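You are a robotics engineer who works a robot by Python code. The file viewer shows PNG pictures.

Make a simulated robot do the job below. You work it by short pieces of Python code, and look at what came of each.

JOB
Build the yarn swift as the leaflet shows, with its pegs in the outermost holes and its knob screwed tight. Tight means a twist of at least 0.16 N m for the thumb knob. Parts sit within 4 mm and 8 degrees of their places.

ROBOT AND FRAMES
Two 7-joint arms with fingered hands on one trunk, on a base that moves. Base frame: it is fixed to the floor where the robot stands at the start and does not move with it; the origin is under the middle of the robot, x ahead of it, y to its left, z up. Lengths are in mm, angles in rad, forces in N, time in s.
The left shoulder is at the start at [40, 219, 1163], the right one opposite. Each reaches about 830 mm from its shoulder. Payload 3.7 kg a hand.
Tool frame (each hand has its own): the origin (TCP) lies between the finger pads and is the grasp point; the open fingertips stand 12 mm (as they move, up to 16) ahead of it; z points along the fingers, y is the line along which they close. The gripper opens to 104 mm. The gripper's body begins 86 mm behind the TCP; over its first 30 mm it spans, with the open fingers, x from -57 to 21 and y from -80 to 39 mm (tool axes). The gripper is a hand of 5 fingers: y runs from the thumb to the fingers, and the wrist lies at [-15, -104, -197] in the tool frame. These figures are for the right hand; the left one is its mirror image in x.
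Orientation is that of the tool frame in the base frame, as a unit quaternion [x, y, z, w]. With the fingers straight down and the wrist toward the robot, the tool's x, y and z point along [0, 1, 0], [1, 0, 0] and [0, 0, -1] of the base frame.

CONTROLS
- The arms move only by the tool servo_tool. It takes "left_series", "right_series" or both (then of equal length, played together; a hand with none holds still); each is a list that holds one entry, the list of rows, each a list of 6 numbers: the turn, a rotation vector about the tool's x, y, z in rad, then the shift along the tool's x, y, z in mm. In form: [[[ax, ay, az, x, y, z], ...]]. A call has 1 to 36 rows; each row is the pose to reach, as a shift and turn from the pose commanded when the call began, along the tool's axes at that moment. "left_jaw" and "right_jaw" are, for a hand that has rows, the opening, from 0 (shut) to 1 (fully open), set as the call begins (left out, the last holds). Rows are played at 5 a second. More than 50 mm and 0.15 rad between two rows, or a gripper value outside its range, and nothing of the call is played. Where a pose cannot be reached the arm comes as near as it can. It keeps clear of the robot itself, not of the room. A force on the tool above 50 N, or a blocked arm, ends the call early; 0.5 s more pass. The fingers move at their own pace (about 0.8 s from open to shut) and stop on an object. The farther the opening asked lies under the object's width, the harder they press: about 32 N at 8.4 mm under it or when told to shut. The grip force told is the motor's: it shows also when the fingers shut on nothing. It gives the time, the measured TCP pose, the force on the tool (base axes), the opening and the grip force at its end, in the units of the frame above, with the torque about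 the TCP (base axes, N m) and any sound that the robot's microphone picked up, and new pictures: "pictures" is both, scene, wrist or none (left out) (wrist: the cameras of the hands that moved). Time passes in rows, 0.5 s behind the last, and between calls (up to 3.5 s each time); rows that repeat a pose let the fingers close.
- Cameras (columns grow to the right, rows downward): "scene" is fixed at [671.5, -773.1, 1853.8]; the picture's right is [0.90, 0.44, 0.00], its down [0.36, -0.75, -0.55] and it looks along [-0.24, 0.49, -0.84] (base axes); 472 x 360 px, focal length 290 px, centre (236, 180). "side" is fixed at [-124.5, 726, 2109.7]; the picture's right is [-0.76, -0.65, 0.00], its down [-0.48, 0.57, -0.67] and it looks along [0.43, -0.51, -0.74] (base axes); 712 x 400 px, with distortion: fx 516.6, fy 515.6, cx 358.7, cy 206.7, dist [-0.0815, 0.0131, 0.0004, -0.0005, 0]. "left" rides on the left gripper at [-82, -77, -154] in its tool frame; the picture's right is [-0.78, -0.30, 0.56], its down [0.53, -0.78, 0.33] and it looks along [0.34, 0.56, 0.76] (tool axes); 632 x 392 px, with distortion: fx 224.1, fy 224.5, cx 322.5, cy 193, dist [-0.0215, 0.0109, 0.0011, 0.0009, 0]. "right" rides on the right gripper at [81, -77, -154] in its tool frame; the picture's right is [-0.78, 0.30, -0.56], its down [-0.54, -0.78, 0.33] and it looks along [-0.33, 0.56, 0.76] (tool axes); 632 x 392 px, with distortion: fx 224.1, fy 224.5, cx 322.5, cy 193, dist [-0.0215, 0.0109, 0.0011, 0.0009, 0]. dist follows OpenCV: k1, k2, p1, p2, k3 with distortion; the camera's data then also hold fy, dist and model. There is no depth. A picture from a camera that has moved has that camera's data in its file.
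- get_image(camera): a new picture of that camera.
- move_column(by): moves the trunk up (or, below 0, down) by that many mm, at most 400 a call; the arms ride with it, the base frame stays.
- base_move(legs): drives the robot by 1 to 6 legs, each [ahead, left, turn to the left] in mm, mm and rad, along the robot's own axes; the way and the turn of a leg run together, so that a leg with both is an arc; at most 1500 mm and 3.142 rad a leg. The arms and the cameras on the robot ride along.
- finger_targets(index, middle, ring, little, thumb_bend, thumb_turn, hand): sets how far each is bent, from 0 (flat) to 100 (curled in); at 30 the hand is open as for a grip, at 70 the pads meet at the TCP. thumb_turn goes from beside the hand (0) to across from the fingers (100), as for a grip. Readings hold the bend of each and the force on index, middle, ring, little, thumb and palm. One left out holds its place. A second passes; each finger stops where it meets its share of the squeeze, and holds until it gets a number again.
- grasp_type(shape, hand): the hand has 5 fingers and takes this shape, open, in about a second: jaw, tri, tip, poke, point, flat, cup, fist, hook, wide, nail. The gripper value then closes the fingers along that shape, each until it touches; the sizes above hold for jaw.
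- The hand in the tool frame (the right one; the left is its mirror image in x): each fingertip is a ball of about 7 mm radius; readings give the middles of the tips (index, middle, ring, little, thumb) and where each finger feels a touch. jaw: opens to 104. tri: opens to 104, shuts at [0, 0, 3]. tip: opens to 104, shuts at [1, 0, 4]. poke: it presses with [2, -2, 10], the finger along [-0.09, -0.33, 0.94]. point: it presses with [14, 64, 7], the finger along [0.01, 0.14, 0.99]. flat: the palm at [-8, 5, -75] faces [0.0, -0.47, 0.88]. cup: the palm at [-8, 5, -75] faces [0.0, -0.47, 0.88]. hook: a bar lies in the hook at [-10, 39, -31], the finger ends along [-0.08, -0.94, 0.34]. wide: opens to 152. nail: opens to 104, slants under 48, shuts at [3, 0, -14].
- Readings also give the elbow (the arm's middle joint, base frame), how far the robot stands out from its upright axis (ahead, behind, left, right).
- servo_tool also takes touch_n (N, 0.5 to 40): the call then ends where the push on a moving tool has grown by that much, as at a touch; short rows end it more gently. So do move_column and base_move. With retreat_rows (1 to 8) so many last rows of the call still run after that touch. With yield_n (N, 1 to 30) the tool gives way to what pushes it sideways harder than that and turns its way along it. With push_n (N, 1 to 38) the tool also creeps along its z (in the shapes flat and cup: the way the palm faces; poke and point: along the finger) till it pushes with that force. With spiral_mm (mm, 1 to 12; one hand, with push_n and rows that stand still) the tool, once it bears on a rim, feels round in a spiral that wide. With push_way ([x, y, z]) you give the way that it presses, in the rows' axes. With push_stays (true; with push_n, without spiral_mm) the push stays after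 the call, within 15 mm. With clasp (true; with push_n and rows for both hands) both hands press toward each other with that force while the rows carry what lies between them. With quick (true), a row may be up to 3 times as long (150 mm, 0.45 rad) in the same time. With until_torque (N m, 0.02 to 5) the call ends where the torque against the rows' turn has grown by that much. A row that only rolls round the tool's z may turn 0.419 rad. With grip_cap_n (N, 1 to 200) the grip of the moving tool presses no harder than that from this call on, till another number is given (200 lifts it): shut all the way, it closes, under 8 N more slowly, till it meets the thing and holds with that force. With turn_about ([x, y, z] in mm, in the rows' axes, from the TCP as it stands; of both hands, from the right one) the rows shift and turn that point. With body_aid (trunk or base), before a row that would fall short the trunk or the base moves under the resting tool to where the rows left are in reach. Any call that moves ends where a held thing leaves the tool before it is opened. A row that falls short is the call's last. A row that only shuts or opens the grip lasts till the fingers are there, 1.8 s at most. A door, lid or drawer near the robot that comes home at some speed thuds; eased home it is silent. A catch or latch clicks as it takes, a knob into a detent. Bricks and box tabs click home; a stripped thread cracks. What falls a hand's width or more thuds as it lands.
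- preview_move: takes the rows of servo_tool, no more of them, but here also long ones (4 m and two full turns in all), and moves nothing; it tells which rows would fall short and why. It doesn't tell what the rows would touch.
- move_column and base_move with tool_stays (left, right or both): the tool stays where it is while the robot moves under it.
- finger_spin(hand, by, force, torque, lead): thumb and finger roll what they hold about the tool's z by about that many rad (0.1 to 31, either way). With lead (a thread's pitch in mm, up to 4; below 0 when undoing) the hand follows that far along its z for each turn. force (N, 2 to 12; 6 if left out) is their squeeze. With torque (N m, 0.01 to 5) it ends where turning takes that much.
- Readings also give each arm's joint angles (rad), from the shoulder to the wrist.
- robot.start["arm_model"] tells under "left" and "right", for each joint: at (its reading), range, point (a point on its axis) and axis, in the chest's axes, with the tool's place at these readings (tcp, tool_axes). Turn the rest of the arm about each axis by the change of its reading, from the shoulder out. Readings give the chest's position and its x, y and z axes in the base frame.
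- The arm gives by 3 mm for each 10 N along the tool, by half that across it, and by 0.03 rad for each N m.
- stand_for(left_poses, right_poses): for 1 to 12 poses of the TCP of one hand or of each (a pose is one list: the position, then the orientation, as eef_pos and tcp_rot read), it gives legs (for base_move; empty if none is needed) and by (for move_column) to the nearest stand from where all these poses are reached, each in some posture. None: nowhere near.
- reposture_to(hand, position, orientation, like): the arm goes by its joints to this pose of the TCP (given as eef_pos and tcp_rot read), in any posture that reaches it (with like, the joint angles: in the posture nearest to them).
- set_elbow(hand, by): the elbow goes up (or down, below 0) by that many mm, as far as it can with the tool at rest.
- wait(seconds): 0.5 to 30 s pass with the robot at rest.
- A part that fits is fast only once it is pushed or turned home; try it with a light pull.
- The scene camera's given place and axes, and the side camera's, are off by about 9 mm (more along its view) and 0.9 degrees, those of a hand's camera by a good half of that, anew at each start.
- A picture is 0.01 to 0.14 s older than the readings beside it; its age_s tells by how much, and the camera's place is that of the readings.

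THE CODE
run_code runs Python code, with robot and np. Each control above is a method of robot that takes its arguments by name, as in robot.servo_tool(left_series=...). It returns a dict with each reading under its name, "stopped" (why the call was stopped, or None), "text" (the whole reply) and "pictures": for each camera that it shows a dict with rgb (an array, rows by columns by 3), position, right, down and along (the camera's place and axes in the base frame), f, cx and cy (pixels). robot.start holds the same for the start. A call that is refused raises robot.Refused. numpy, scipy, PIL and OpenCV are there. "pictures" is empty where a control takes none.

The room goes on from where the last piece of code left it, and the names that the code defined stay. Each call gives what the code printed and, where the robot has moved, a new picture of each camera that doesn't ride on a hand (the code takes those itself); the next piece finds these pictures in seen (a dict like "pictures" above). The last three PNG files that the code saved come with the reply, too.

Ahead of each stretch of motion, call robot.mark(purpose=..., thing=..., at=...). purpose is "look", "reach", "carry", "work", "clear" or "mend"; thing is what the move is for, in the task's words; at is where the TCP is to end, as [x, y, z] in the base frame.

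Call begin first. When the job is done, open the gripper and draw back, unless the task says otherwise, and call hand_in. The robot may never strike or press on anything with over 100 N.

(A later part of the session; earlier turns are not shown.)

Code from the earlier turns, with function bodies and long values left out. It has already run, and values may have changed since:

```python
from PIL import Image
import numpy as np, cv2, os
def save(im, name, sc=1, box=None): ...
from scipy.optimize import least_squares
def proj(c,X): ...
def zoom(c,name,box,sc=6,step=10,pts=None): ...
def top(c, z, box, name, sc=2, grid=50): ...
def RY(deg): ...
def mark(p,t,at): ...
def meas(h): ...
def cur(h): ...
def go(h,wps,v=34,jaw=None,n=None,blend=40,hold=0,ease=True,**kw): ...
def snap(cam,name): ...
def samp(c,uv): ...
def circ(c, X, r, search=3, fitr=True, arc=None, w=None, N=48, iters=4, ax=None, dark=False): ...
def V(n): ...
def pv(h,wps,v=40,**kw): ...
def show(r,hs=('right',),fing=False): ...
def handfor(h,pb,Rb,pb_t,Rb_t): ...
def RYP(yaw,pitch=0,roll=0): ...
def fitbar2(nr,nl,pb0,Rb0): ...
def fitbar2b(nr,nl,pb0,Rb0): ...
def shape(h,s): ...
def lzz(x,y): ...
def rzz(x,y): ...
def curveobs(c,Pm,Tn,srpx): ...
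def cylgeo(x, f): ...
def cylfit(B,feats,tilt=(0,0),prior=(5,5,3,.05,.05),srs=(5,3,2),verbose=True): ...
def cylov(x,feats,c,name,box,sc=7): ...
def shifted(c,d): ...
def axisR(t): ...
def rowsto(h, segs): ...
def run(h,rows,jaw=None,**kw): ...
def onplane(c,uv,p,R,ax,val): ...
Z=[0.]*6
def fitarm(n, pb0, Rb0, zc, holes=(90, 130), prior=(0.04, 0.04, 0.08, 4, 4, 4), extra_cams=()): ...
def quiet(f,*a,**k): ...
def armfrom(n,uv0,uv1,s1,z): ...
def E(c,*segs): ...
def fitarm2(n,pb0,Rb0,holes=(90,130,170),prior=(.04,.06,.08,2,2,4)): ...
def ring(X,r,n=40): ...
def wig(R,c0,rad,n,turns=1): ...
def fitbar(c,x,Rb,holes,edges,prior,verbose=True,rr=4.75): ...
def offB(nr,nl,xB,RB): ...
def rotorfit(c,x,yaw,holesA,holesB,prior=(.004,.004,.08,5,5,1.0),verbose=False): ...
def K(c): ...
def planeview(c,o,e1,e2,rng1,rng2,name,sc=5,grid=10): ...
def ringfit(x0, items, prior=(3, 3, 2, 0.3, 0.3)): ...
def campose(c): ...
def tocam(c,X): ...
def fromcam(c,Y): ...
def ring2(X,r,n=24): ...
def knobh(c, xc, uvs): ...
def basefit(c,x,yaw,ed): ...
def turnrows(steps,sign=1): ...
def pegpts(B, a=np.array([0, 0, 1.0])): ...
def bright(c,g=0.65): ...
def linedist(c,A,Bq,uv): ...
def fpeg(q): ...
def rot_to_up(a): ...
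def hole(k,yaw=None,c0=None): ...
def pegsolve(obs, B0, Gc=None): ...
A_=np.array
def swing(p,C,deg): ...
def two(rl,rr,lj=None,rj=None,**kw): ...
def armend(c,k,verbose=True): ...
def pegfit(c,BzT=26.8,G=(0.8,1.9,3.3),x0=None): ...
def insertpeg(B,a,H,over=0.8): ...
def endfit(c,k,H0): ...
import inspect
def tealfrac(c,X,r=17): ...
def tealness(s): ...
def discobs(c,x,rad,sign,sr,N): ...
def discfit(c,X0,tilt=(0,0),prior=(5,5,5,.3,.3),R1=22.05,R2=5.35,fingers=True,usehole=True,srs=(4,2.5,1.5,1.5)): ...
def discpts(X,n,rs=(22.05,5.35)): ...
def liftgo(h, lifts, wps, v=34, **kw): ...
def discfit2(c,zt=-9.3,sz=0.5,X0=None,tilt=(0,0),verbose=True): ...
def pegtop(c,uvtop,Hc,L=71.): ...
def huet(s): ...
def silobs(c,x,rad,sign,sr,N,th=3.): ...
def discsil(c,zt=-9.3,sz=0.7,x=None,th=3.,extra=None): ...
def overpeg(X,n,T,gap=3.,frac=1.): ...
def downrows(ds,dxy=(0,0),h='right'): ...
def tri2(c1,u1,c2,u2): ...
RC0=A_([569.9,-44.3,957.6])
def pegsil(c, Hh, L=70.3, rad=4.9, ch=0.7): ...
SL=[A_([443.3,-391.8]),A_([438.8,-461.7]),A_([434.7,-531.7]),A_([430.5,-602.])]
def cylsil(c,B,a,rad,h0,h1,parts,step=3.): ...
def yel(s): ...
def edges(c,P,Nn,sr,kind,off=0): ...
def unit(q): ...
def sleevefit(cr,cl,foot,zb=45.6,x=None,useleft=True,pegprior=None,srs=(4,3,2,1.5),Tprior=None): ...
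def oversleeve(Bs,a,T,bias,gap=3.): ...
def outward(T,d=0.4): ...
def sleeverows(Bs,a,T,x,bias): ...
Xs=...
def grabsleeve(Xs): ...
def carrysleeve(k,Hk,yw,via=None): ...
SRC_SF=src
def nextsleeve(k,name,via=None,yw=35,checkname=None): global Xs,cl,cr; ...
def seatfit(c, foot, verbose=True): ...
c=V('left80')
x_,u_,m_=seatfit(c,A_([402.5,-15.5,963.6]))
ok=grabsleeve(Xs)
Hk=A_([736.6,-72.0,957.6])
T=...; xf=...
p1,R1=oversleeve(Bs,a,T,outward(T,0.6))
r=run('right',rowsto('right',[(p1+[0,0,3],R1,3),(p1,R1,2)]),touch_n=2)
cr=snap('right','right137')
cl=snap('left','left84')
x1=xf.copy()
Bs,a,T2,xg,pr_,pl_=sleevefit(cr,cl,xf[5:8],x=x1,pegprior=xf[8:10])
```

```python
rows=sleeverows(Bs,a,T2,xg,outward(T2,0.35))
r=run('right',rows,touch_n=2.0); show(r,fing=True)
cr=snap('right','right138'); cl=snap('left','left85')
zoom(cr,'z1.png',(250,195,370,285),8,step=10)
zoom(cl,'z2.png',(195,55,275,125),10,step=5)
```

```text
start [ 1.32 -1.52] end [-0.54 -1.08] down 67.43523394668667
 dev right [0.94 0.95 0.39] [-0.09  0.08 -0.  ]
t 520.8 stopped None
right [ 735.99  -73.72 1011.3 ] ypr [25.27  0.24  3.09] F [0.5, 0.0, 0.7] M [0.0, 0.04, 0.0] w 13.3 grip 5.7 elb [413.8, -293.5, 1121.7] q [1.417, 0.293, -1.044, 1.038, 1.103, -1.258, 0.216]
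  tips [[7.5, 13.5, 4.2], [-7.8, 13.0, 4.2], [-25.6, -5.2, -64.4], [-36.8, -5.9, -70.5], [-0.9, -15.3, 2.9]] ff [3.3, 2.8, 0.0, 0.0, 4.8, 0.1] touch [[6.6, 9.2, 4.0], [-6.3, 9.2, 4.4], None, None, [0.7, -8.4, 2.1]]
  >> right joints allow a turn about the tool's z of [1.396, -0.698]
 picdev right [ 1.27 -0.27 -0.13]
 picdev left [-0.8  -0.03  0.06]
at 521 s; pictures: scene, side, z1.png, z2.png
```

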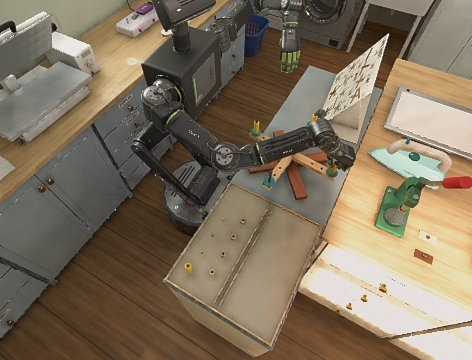

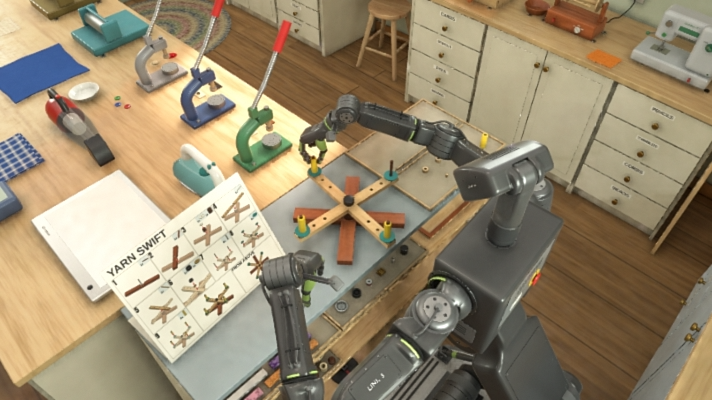

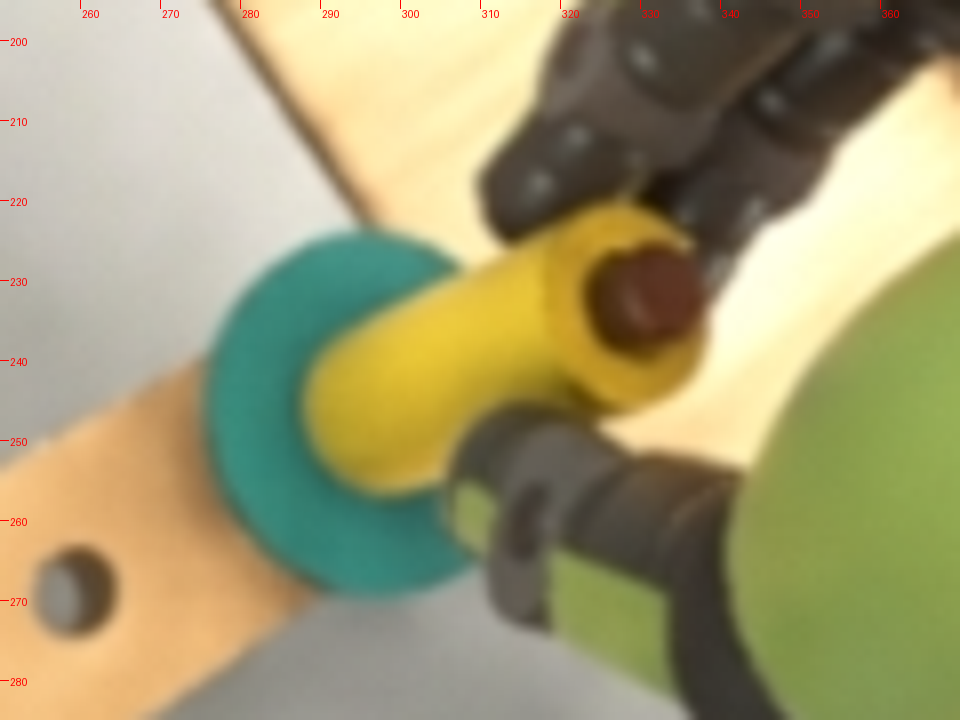

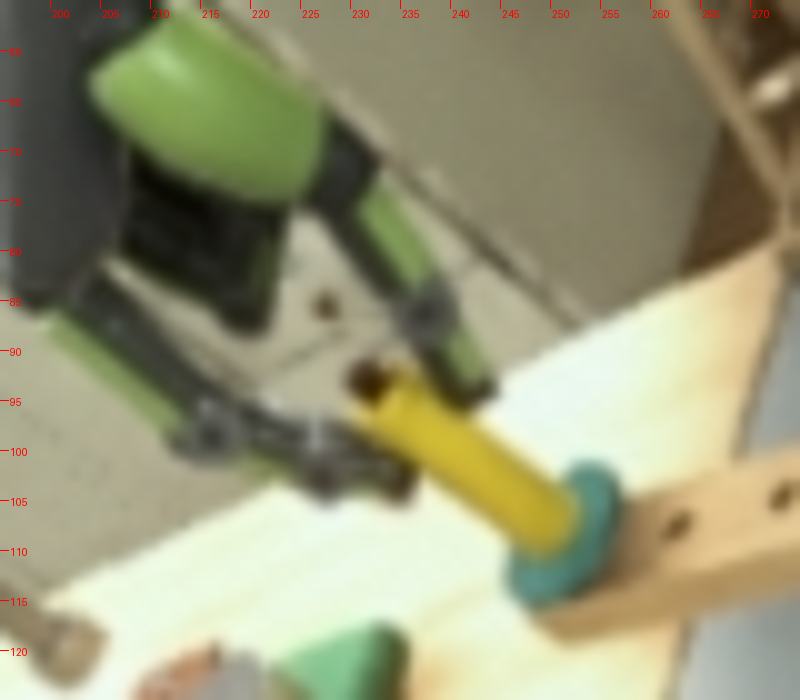

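```python
SL[3]=SL[3]+[0.6,0.8]
nextsleeve(3,'right140',yw=28,checkname='right139')
```

```text
dev right [0.26 1.07 0.32] [-0.04  0.02 -0.02]
 picdev right [ 0.84 -0.15 -0.09]
every row is in reach
 dev right [-0.52  2.62 -4.2 ] [ 0.26 -0.02 -0.42]
t 527.7 stopped None
right [ 429.6  -598.61  929.82] ypr [27.66 -0.11  0.18] F [-0.9, 0.8, -0.5] M [0.01, 0.01, 0.01] w 34.3 grip 0.1 elb [86.2, -537.1, 1188.4] q [0.871, 1.747, -1.138, 1.354, 2.334, -0.979, -1.112]
  tips [[7.8, 23.4, 4.3], [-7.6, 24.3, 4.2], [-25.8, -6.6, -55.2], [-36.7, -9.7, -60.9], [0.0, -24.9, 2.7]] ff [0.0, 0.0, 0.0, 0.0, 0.0, 0.1] touch None
  >> right joints allow a turn about the tool's z of [0.698, -1.222]
 picdev right [-1.14 -2.03  0.7 ]
[ 431.14 -601.81  943.6 ] 5.340617096218017 0.07191483779195687 [ -2.87   0.88 -13.44]
at 528 s; pictures: scene, side, z2.png, z1.png
```

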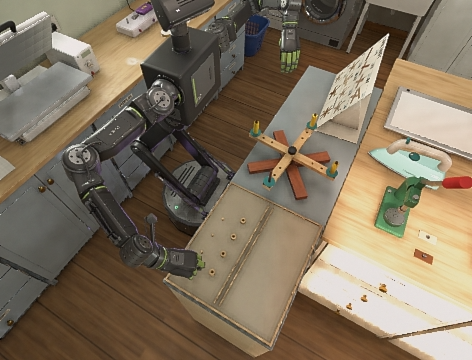

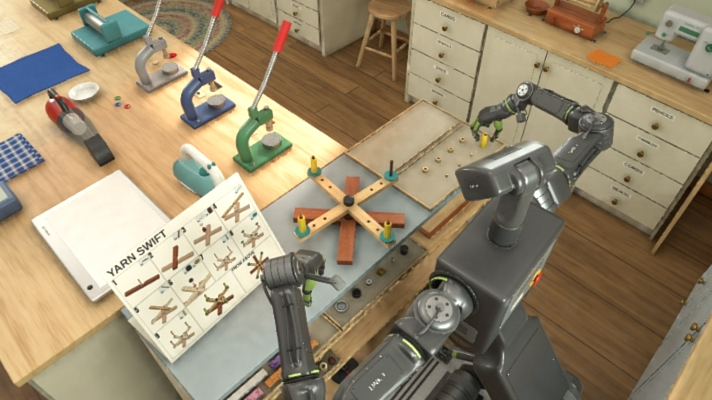

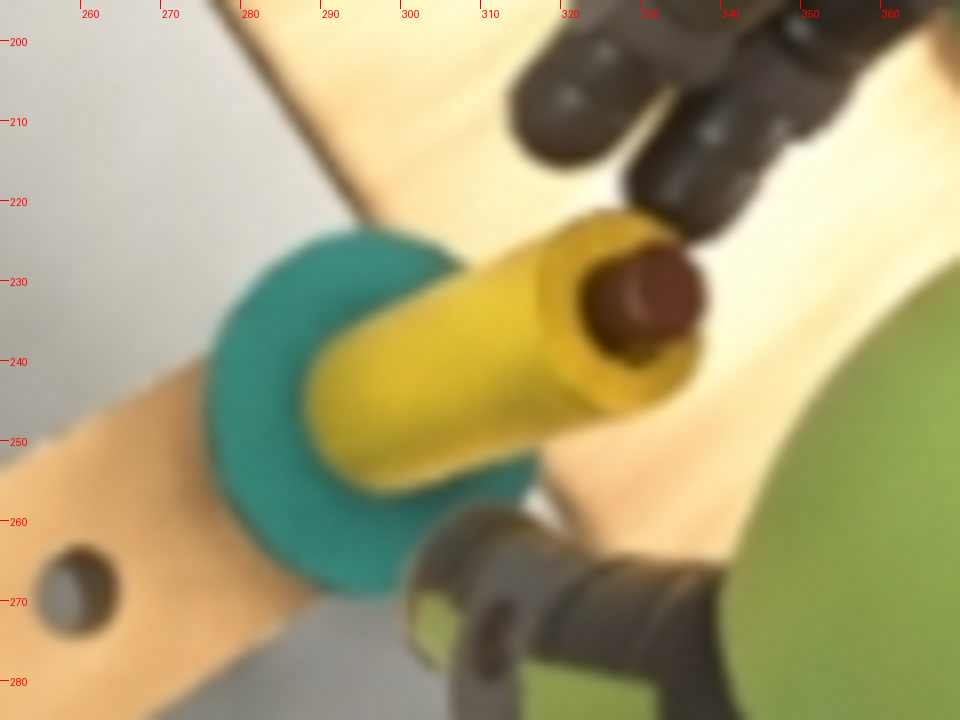

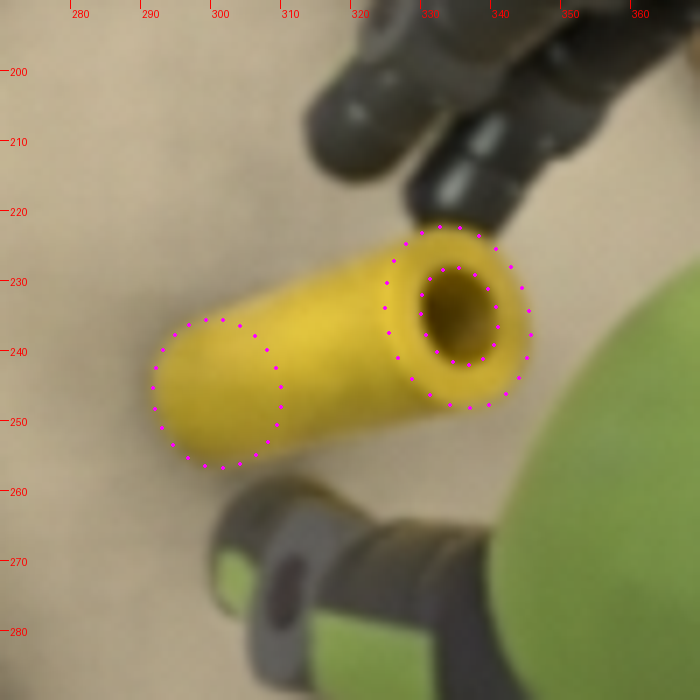

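```python
ok=grabsleeve(Xs)
cr=snap('right','right141'); p,R=cur('right')
Xs,rs,e=circ(cr,np.r_[Xs[:2],943.6],5.3,3); print(Xs,rs,e,R.T@(Xs-p)); ZB=p[2]-888.4; print(ZB,meas('right')[0])
zoom(cr,'z1.png',(270,190,370,290),7,pts=np.vstack([proj(cr,ring(Xs,10,24)),proj(cr,ring(Xs,rs,16)),proj(cr,ring(Xs-[0,0,55.2],10,24))]))
```

```text
dev right [0.98 0.65 0.64] [ 0.03  0.01 -0.08]
t 529.0 stopped None
right [ 429.66 -601.93  930.38] ypr [27.64 -0.13  0.19] F [-0.2, 1.0, 0.0] M [-0.01, 0.0, -0.01] w 16.6 grip 4.7 elb [85.1, -537.0, 1186.0] q [0.873, 1.744, -1.134, 1.344, 2.332, -0.986, -1.115]
  tips [[8.3, 13.5, 2.8], [-8.6, 15.3, 4.0], [-24.7, -8.0, -61.9], [-35.4, -7.6, -66.5], [-0.8, -14.1, 2.5]] ff [0.8, 2.2, 0.0, 0.0, 2.8, 0.0] touch [[5.1, 8.2, 3.0], [-7.3, 9.2, 3.3], None, None, [-1.4, -7.8, 3.0]]
  >> right_mean force [0.09, -0.01, 0.13]
  >> right joints allow a turn about the tool's z of [0.698, -1.222]
 picdev right [ 0.62 -1.04  0.29]
[ 432.35 -602.54  943.6 ] 5.305269651628599 0.07369349629017913 [ -1.44   2.12 -13.15]
42.053229225413816 [ 430.3 -601.5  930.8]
at 529 s; pictures: scene, side, z1.png
```

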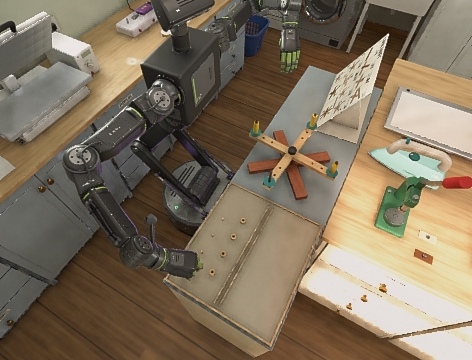

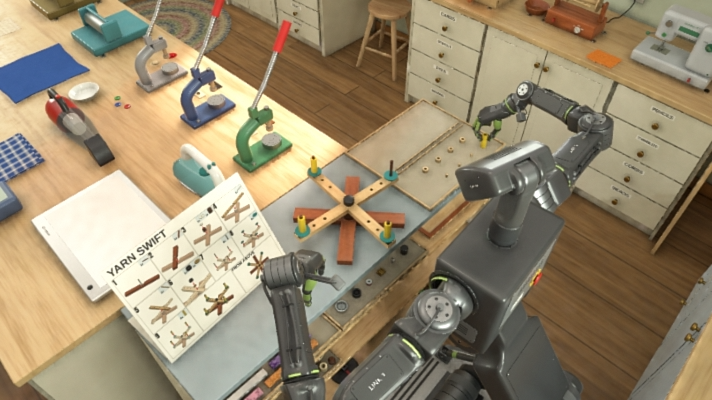

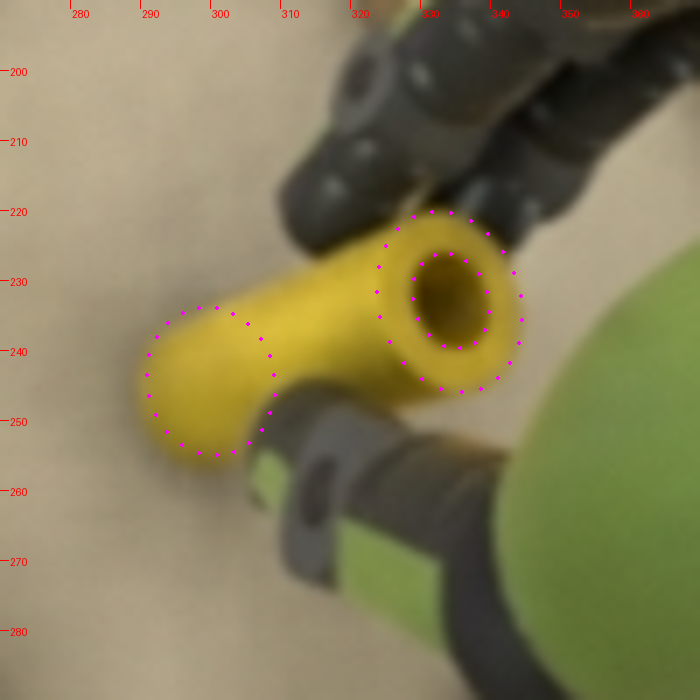

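```python
Hk=A_([542.8,-212.0,957.6])
if ok and carrysleeve('A-',Hk,28):
    cr=snap('right','right142'); cl=snap('left','left86')
    Bs,a,T,xf,pr_,pl_=sleevefit(cr,cl,Hk+[0,0,6.5],zb=42.0)
    zoom(cr,'z1.png',(225,205,350,275),8,step=10,pts=pr_)
    zoom(cl,'z2.png',(275,0,345,55),13,step=5,pts=pl_)
```

```text
19
every row is in reach
 dev right [-3.64  1.07  1.9 ] [ 0.1  -0.06 -0.01]
t 533.9 stopped None
right [ 546.92 -234.01 1086.09] ypr [27.99 -0.08  0.05] F [-0.8, 0.1, -0.4] M [-0.03, 0.0, 0.02] w 16.4 grip 4.1 elb [293.9, -475.7, 1119.2] q [1.278, 0.977, -0.75, 1.929, 1.374, -1.555, 0.335]
  tips [[8.9, 12.8, 3.9], [-8.6, 15.3, 4.0], [-25.5, -5.9, -62.1], [-36.5, -6.8, -67.4], [-0.8, -14.1, 2.5]] ff [0.6, 2.1, 0.0, 0.0, 2.6, 0.0] touch [[4.4, 7.8, 2.6], [-6.4, 9.1, 3.8], None, None, [-0.6, -8.1, 2.0]]
  >> right joints allow a turn about the tool's z of [2.967, -2.793]
 picdev right [ 2.38 -2.83 -1.31]
 picdev left [-0.18 -0.38  1.18]
sleeve [ 548.46 -237.2  1043.33] lean [2.42 1.7 ] tool [-1.78 -0.59 42.1 ] | foot [ 543.68 -213.38  964.07] lean [-0.44  0.03] top [ 543.18 -213.34 1029.07] 
 top-sleeve [ -5.28  23.86 -14.26] +- [0.67 0.28 1.22] oL [-1.36 -0.94] bloom [0.02 0.31 0.   0.23] n [46, 18, 54, 31, 0, 36, 19]
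at 534 s; pictures: scene, side, z1.png, z2.png
```

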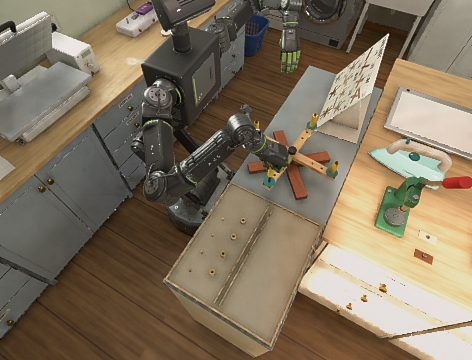

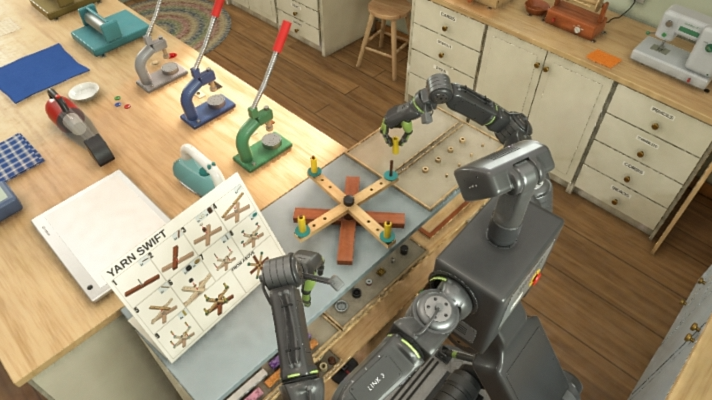

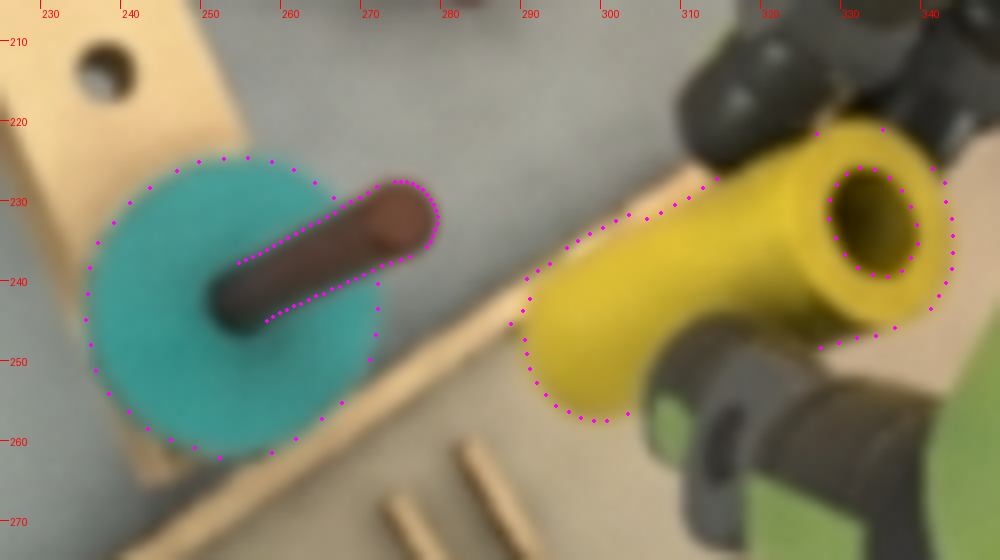

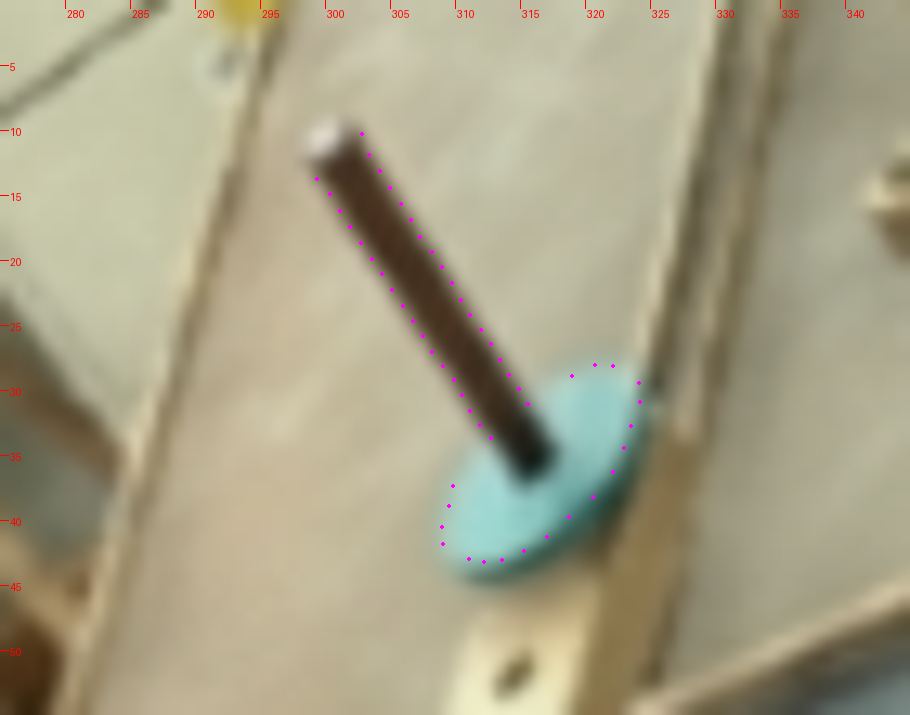

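```python
src=SRC_SF.replace("ltop=None):","ltop=None,lpeg=False):").replace("        if useleft and ltop is None:\n","        if useleft and lpeg: o.append((cl,'peg',cylsil(cl,F,b,4.9,6,LP-0.7,'s'),1,15))\n        if useleft and ltop is None:\n")
exec(src)
p1,R1=oversleeve(Bs,a,T,outward(T,0.4))
r=run('right',rowsto('right',[(p1+[0,0,4],R1,3),(p1,R1,2)]),touch_n=2); show(r,fing=True)
cr=snap('right','right143'); cl=snap('left','left87')
x1=xf.copy(); x1[:3]=T+[0,0,3]; x1[3:5]=0; x1[10:12]=(-1,0)
Bs,a,T2,xg,pr_,pl_=sleevefit(cr,cl,xf[5:8],zb=42.,x=x1,pegprior=xf[8:10],ltop=(300.2,10.6),lpeg=True)
zoom(cr,'z1.png',(240,205,360,285),8,step=10,pts=pr_)
zoom(cl,'z2.png',(282,0,322,32),24,step=2,pts=np.vstack([pl_,proj(cl,ring(Bs,10,24))+xg[10:12]]))
```

```text
dev right [ 1.02  1.   -0.15] [-0.16  0.29  0.07]
t 535.8 stopped None
right [ 541.34 -212.85 1074.1 ] ypr [28.04 -2.9   0.41] F [0.1, 0.1, -0.2] M [-0.01, 0.02, -0.01] w 16.4 grip 3.6 elb [289.9, -473.9, 1108.7] q [1.227, 0.977, -0.75, 2.018, 1.325, -1.496, 0.414]
  tips [[8.9, 12.8, 3.9], [-8.6, 15.3, 4.0], [-25.5, -5.9, -62.1], [-36.5, -6.8, -67.4], [-0.8, -14.1, 2.5]] ff [0.6, 2.1, 0.0, 0.0, 2.5, 0.0] touch [[5.6, 8.2, 3.0], [-6.8, 9.1, 4.6], None, None, [-0.4, -7.5, 3.3]]
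  >> right joints allow a turn about the tool's z of [2.967, -3.142]
 picdev right [ 0.21  0.43 -0.95]
 picdev left [-0.27 -0.38  1.15]
sleeve [ 543.48 -213.86 1031.54] lean [0.29 0.52] tool [-2.27 -0.8  42.31] | foot [ 544.74 -212.88  964.88] lean [-0.43  0.07] top [ 544.25 -212.8  1029.88] 
 top-sleeve [ 0.77  1.06 -1.67] +- [0.38 0.28 0.62] oL [-0.09  0.26] bloom [0.14 0.28 0.22 0.23] n [43, 18, 28, 33, 22, 38]
at 536 s; pictures: scene, side, z1.png, z2.png
```

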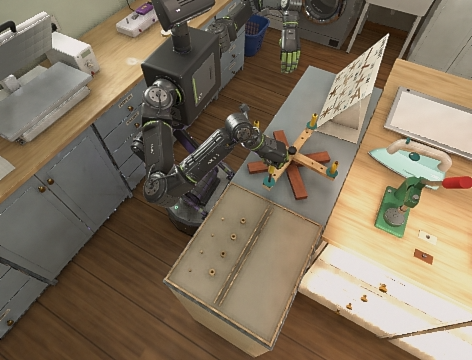

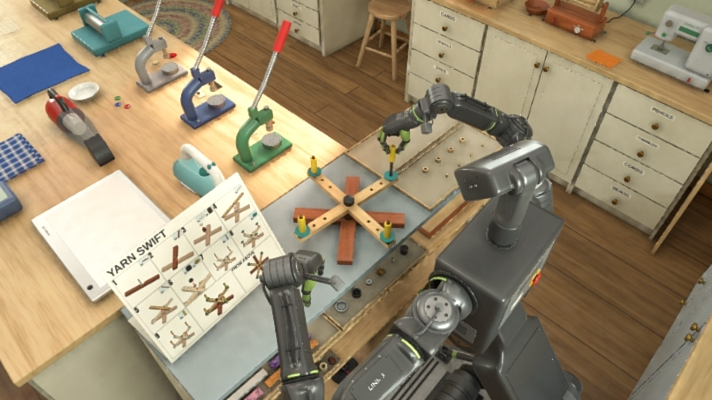

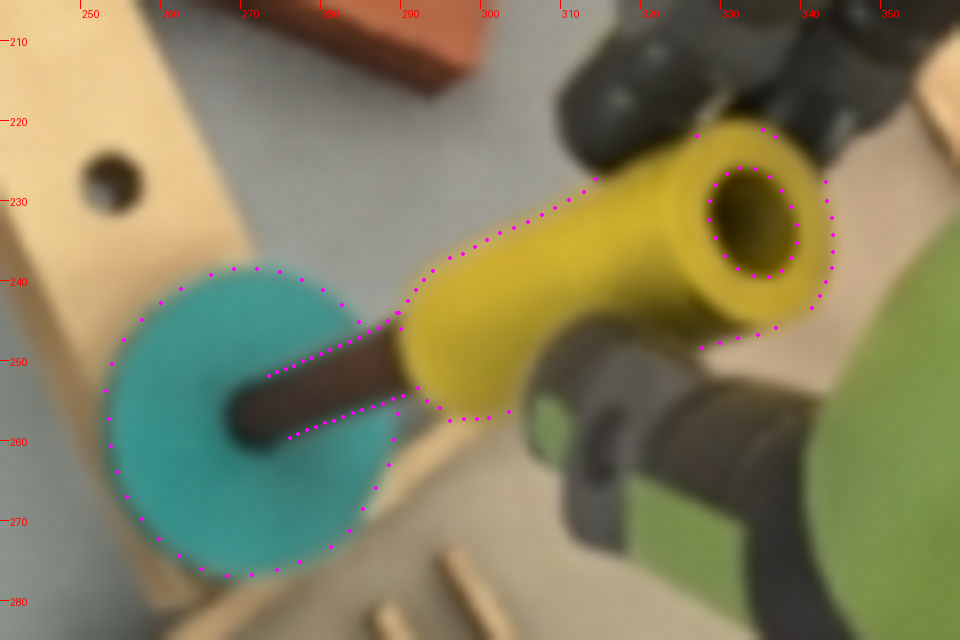

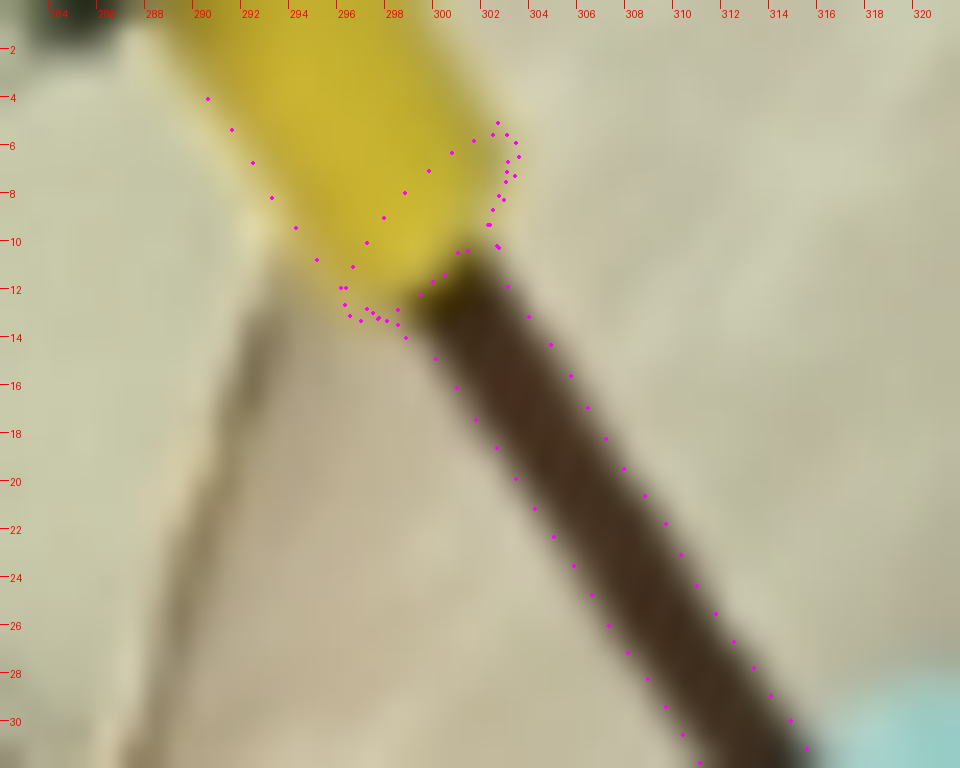

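```python
rows=sleeverows(Bs,a,T2,xg,outward(T2,0.35))
r=run('right',rows,touch_n=2.0); show(r,fing=True)
cr=snap('right','right144'); cl=snap('left','left88')
zoom(cr,'z1.png',(250,195,370,285),8,step=10)
zoom(cl,'z2.png',(275,0,345,55),12,step=5)
```

```text
start [0.72 0.71] end [0.73 0.65] down 65.86584698191707
 dev right [-1.92  1.39  1.71] [-0.08  0.14  0.08]
t 539.7 stopped None
right [ 541.61 -211.72 1008.45] ypr [28.03 -2.79  0.41] F [0.2, 0.5, -0.2] M [-0.04, 0.02, -0.01] w 16.4 grip 4.1 elb [270.1, -482.7, 1085.2] q [1.059, 1.023, -0.785, 2.073, 1.216, -1.347, 0.415]
  tips [[8.6, 12.7, 2.5], [-8.9, 14.2, 2.8], [-25.1, -5.9, -62.9], [-36.0, -6.2, -68.5], [0.0, -14.6, 1.1]] ff [0.7, 2.7, 0.1, 0.0, 2.9, 0.0] touch [[5.4, 8.2, 3.0], [-7.0, 9.1, 3.1], None, None, [-1.4, -8.9, 2.2]]
  >> right joints allow a turn about the tool's z of [2.793, -3.316]
 picdev right [-0.26  0.78  0.71]
 picdev left [-0.26 -0.46  1.12]
at 540 s; pictures: scene, side, z1.png, z2.png
```

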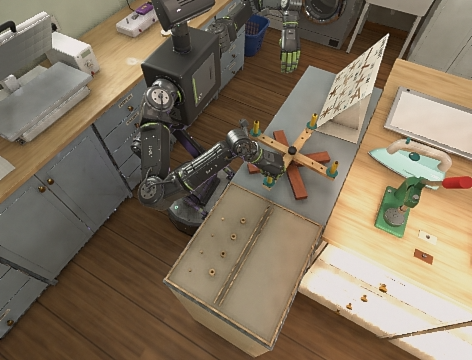

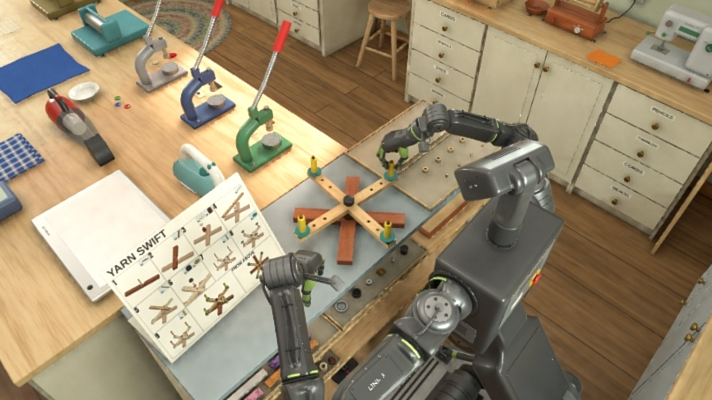

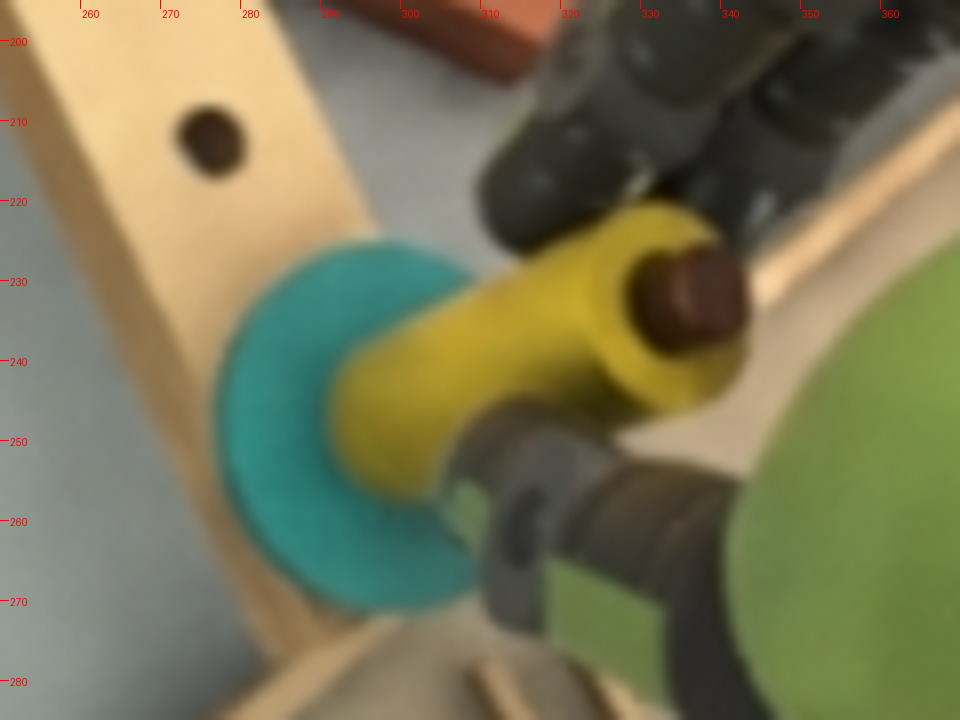

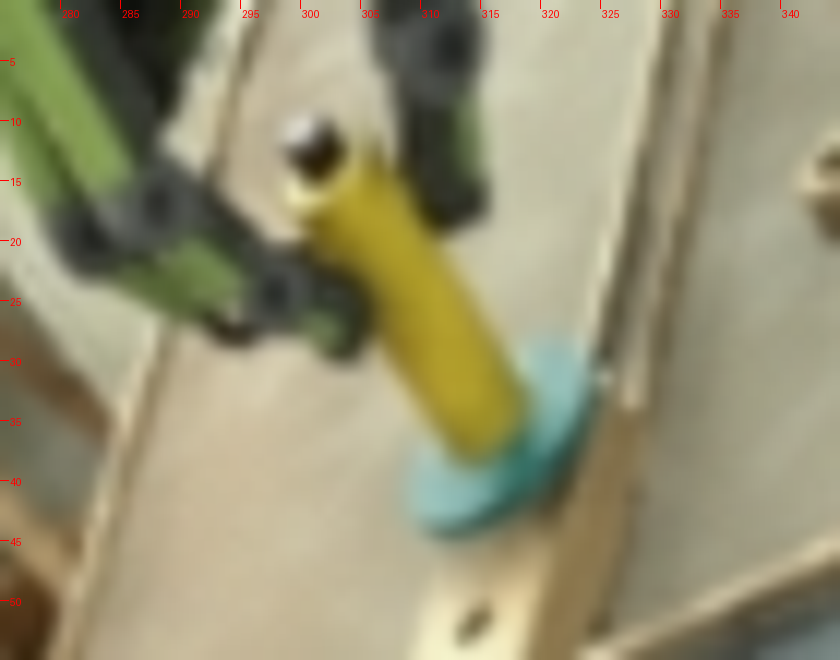

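```python
c=V('right142')
top(c,905,(380,780,-240,170),'z1.png',2.4,50)
ims=[]
for nme in('left55','left88'):
    cc=V(nme); a_=np.asarray(cc['rgb']).astype(np.uint8)[75:130,275:335]
    ims.append(np.asarray(Image.fromarray(np.clip((a_/255.)**0.6*255,0,255).astype(np.uint8)).resize((540,495),Image.BICUBIC)))
Image.fromarray(np.hstack(ims)).save('z2.png')
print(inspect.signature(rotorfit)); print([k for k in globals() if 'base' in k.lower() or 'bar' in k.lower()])
save(c,'z3.png')
```

```text
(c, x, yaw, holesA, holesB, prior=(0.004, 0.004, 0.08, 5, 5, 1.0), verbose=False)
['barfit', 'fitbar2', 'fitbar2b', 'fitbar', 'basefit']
at 540 s; pictures: z1.png, z2.png, z3.png
```

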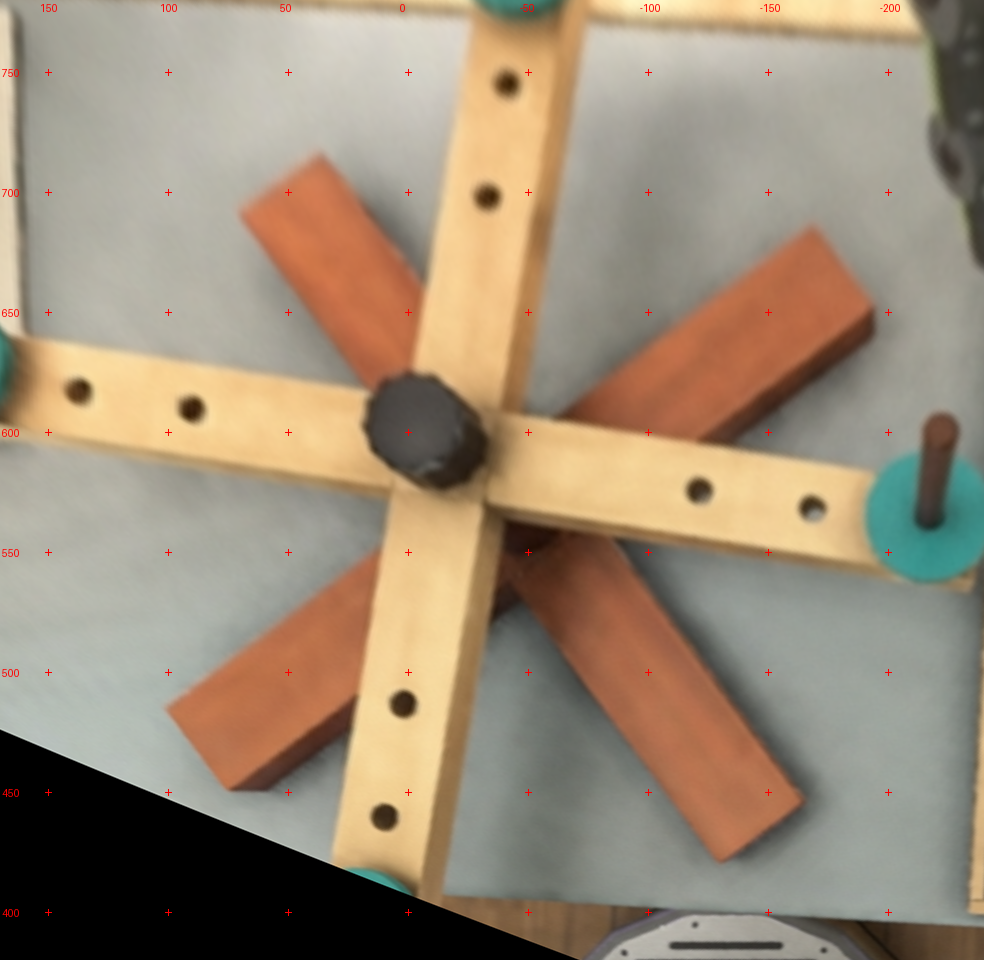

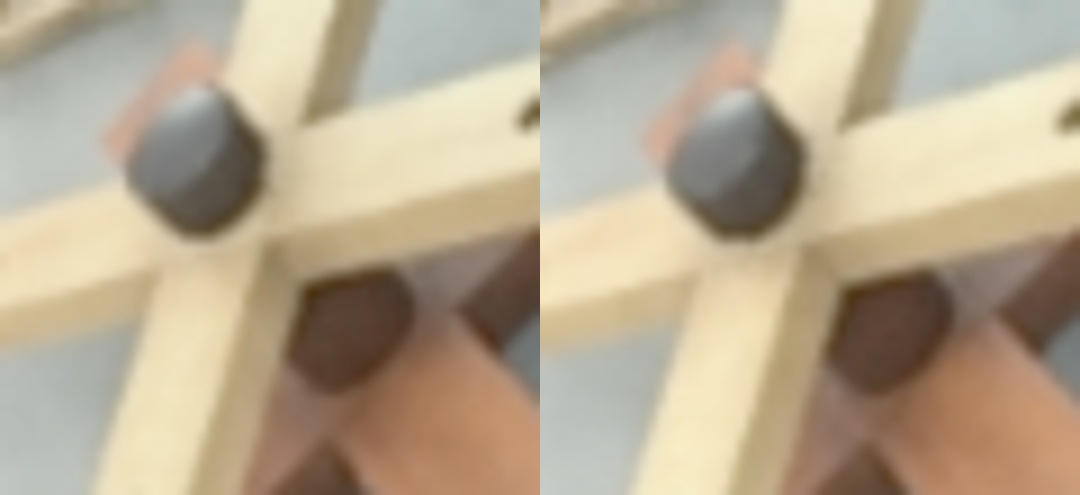

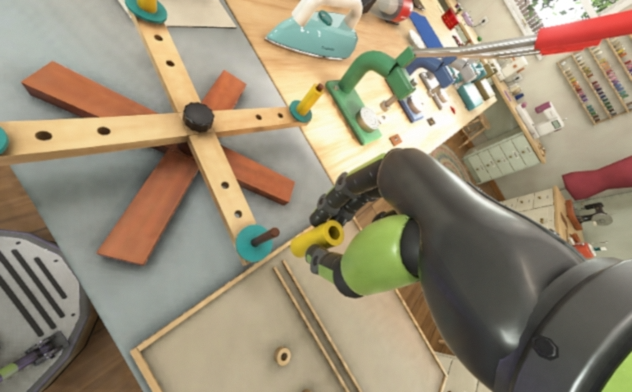

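```python
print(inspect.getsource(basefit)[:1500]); 
def lineang(c,z,P0,P1,sr=4,n=25):
    P0=A_(P0,float);P1=A_(P1,float); d=(P1-P0)/np.linalg.norm(P1-P0); nn=A_([-d[1],d[0]]); t=np.linspace(-sr,sr,41); o=[]
    for s in np.linspace(0,1,n):
        Q0=P0+(P1-P0)*s; pr=lambda o_: samp(c,proj(c,np.c_[Q0+np.outer(t+o_,nn),np.full(41,z)])[None])[0]
        g=np.linalg.norm(pr(.8)-pr(-.8),axis=-1); g2=np.maximum(g-.6*g.max(),0)*(np.abs(t-t[g.argmax()])<2)
        o.append(Q0+nn*(g2*t).sum()/g2.sum())
    return A_(o)
def px2(u,v): return (780-v/2.4,170-u/2.4)
for nme in('right142','right143','right144'):
    c=V(nme); out=[]
    for z,segs in((905,[((175,702),(370,557)),((580,400),(805,233))]),(905,[((245,220),(365,385)),((535,610),(715,852))])):
        Pp=np.vstack([lineang(c,z,px2(*a_),px2(*b_)) for a_,b_ in segs]); Pp=Pp[np.isfinite(Pp).all(1)]
        vx=cv2.fitLine(Pp.astype(np.float32),cv2.DIST_WELSCH,1,.01,.01).ravel(); out.append(np.degrees(np.arctan(vx[1]/vx[0])))
    hh={}
    for k,L in(('A',(1,0)),('B',(0,1))):
        Pp=[]
        for d in(-130,-90,90,130):
            X0=RC0+RY(-9.4)@A_([L[0]*d,L[1]*d,0.]); u=proj(c,X0)[0]
            if 8<u[0]<620 and 8<u[1]<384:
                Y,r_,e=circ(c,X0,4.6,3)
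                if e<0.25 and abs(r_-4.6)<0.6: Pp.append(Y[:2])
        if len(Pp)>1: dv=Pp[-1]-Pp[0]; hh[k]=(round(float(np.degrees(np.arctan(dv[1]/dv[0]))),2),len(Pp))
    print(nme,'base',np.round(out,2),'arms',hh)
```

```text
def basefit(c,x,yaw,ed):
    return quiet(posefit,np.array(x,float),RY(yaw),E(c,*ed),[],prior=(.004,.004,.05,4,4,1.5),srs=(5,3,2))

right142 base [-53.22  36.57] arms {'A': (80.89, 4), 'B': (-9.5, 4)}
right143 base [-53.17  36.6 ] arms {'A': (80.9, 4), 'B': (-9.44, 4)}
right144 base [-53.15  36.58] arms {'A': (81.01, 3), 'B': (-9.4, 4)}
at 540 s; pictures: none, as the robot has not moved
```

```python
p,R=cur('right'); tg=A_([0.987,-0.16,0])
mark('work','yarn swift arms',p+3.5*tg)
r=run('right',[[0,0,0]+list(map(float,R.T@(tg*d))) for d in(1.2,2.5,3.5)]); show(r,fing=True)
def angles(c):
    out=[]
    for z,segs in((905,[((175,702),(370,557)),((580,400),(805,233))]),(905,[((245,220),(365,385)),((535,610),(715,852))])):
        Pp=np.vstack([lineang(c,z,px2(*a_),px2(*b_)) for a_,b_ in segs]); Pp=Pp[np.isfinite(Pp).all(1)]
        vx=cv2.fitLine(Pp.astype(np.float32),cv2.DIST_WELSCH,1,.01,.01).ravel(); out.append(np.degrees(np.arctan(vx[1]/vx[0])))
    hh={}
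    for k,L in(('A',(1,0)),('B',(0,1))):
        Pp=[]
        for d in(-130,-90,90,130):
            X0=RC0+RY(-8.6)@A_([L[0]*d,L[1]*d,0.]); u=proj(c,X0)[0]
            if 8<u[0]<620 and 8<u[1]<384:
                Y,r_,e=circ(c,X0,4.6,3.5)
                if e<0.25 and abs(r_-4.6)<0.6: Pp.append(Y[:2])
        if len(Pp)>1: dv=Pp[-1]-Pp[0]; hh[k]=(round(float(np.degrees(np.arctan(dv[1]/dv[0]))),2),len(Pp))
    print('base',np.round(out,2),'arms',hh)
cr=snap('right','right145'); angles(cr)
```

```text
dev right [-0.41  0.41  0.1 ] [0.07 0.01 0.07]
t 540.7 stopped None
right [ 544.93 -212.04 1008.62] ypr [28.03 -2.78  0.42] F [-1.3, -0.8, -0.2] M [-0.03, 0.0, -0.01] w 16.4 grip 4.6 elb [270.8, -483.8, 1085.0] q [1.059, 1.018, -0.789, 2.059, 1.215, -1.344, 0.407]
  tips [[8.6, 12.7, 2.5], [-8.9, 14.2, 2.8], [-25.1, -5.9, -62.9], [-36.0, -6.2, -68.5], [0.0, -14.6, 1.1]] ff [0.7, 2.8, 0.0, 0.0, 3.1, 0.0] touch [[5.4, 7.4, 3.2], [-7.1, 9.6, 3.2], None, None, [-0.6, -8.4, 2.2]]
  >> right joints allow a turn about the tool's z of [2.793, -3.316]
 picdev right [-0.25 -0.26 -0.57]
base [-53.2  36.6] arms {'A': (81.96, 3), 'B': (-9.03, 4)}
at 541 s; pictures: scene, side
```

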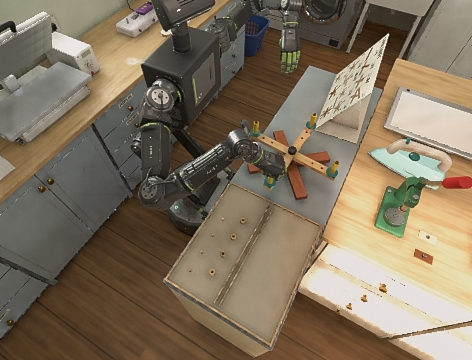

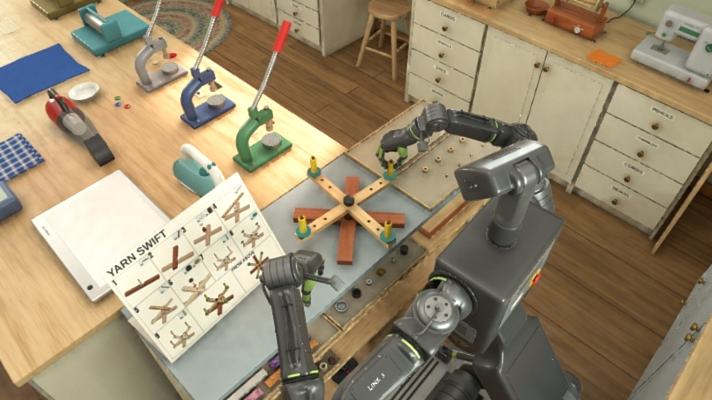

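```python
end=A_([480.,-340,1120])
mark('clear','yellow sleeve',end)
r=run('right',[Z]*2,jaw=0.36)
cr=snap('right','right146'); seatfit(cr,A_([546,-212.5,964.3]))
p,R=cur('right')
wps=[(p+[0,0,70],R,25),(end,RY(35))]
t=pv('right',wps); print(t)
if t.startswith('every'):
    r=go('right',wps,v=30,jaw=0.8); show(r,('right','left'),fing=True)
cr=snap('right','right147'); cl=snap('left','left89'); angles(cr)
zoom(cr,'z1.png',(0,0,320,260),3,step=50)
zoom(cl,'z2.png',(205,0,405,185),5,step=50)
```

```text
dev right [-0.29  0.38  0.07] [ 0.07  0.   -0.05]
 picdev right [-0.28 -0.24 -0.59]
disc top [ 546.83 -213.17  964.72] lean [ 0.28 -0.25] gap 1.2 +- 0.8 peg top over disc 63.4 +- 1.0 n [46, 16, 39]
every row is in reach
 dev right [-1.2 -0.6 -0.1] [ 0.05  0.1  -0.03]
t 545.6 stopped None
right [ 479.46 -340.27 1119.96] ypr [34.99  0.03  0.05] F [-0.5, 0.6, -0.4] M [-0.01, -0.01, -0.02] w 81.3 grip 0.0 elb [193.3, -523.7, 1140.2] q [1.194, 1.332, -0.567, 1.911, 1.733, -1.552, -0.023]
  tips [[9.4, 48.9, 3.0], [-9.3, 48.1, 4.0], [-24.8, -6.7, -55.7], [-35.6, -9.3, -61.9], [-1.6, -49.2, 3.2]] ff [0.1, 0.0, 0.1, 0.1, 0.1, 0.1] touch None
left [ 387.34  290.17 1082.03] ypr [-62.41   0.13  -0.35] F [0.4, 0.2, -0.1] M [0.0, -0.01, 0.0] w 71.0 grip 0.0 elb [124.2, 533.8, 1166.5] q [1.784, 1.58, -1.319, 2.173, 2.117, -1.361, -0.417]
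  tips [[-5.6, 43.8, 3.8], [11.3, 43.1, 4.4], [27.5, 43.9, 1.3], [43.1, 46.4, -13.5], [0.8, -44.6, 3.0]] ff [0.0, 0.0, 0.1, 0.1, 0.0, 0.0] touch None
  >> right joints allow a turn about the tool's z of [3.142, -2.094]
 picdev right [ 1.97 -0.27 -1.44]
 picdev left [ 0.92 -0.09  0.65]
base [-53.15  36.47] arms {'A': (81.91, 4), 'B': (-8.99, 4)}
at 546 s; pictures: scene, side, z1.png, z2.png
```

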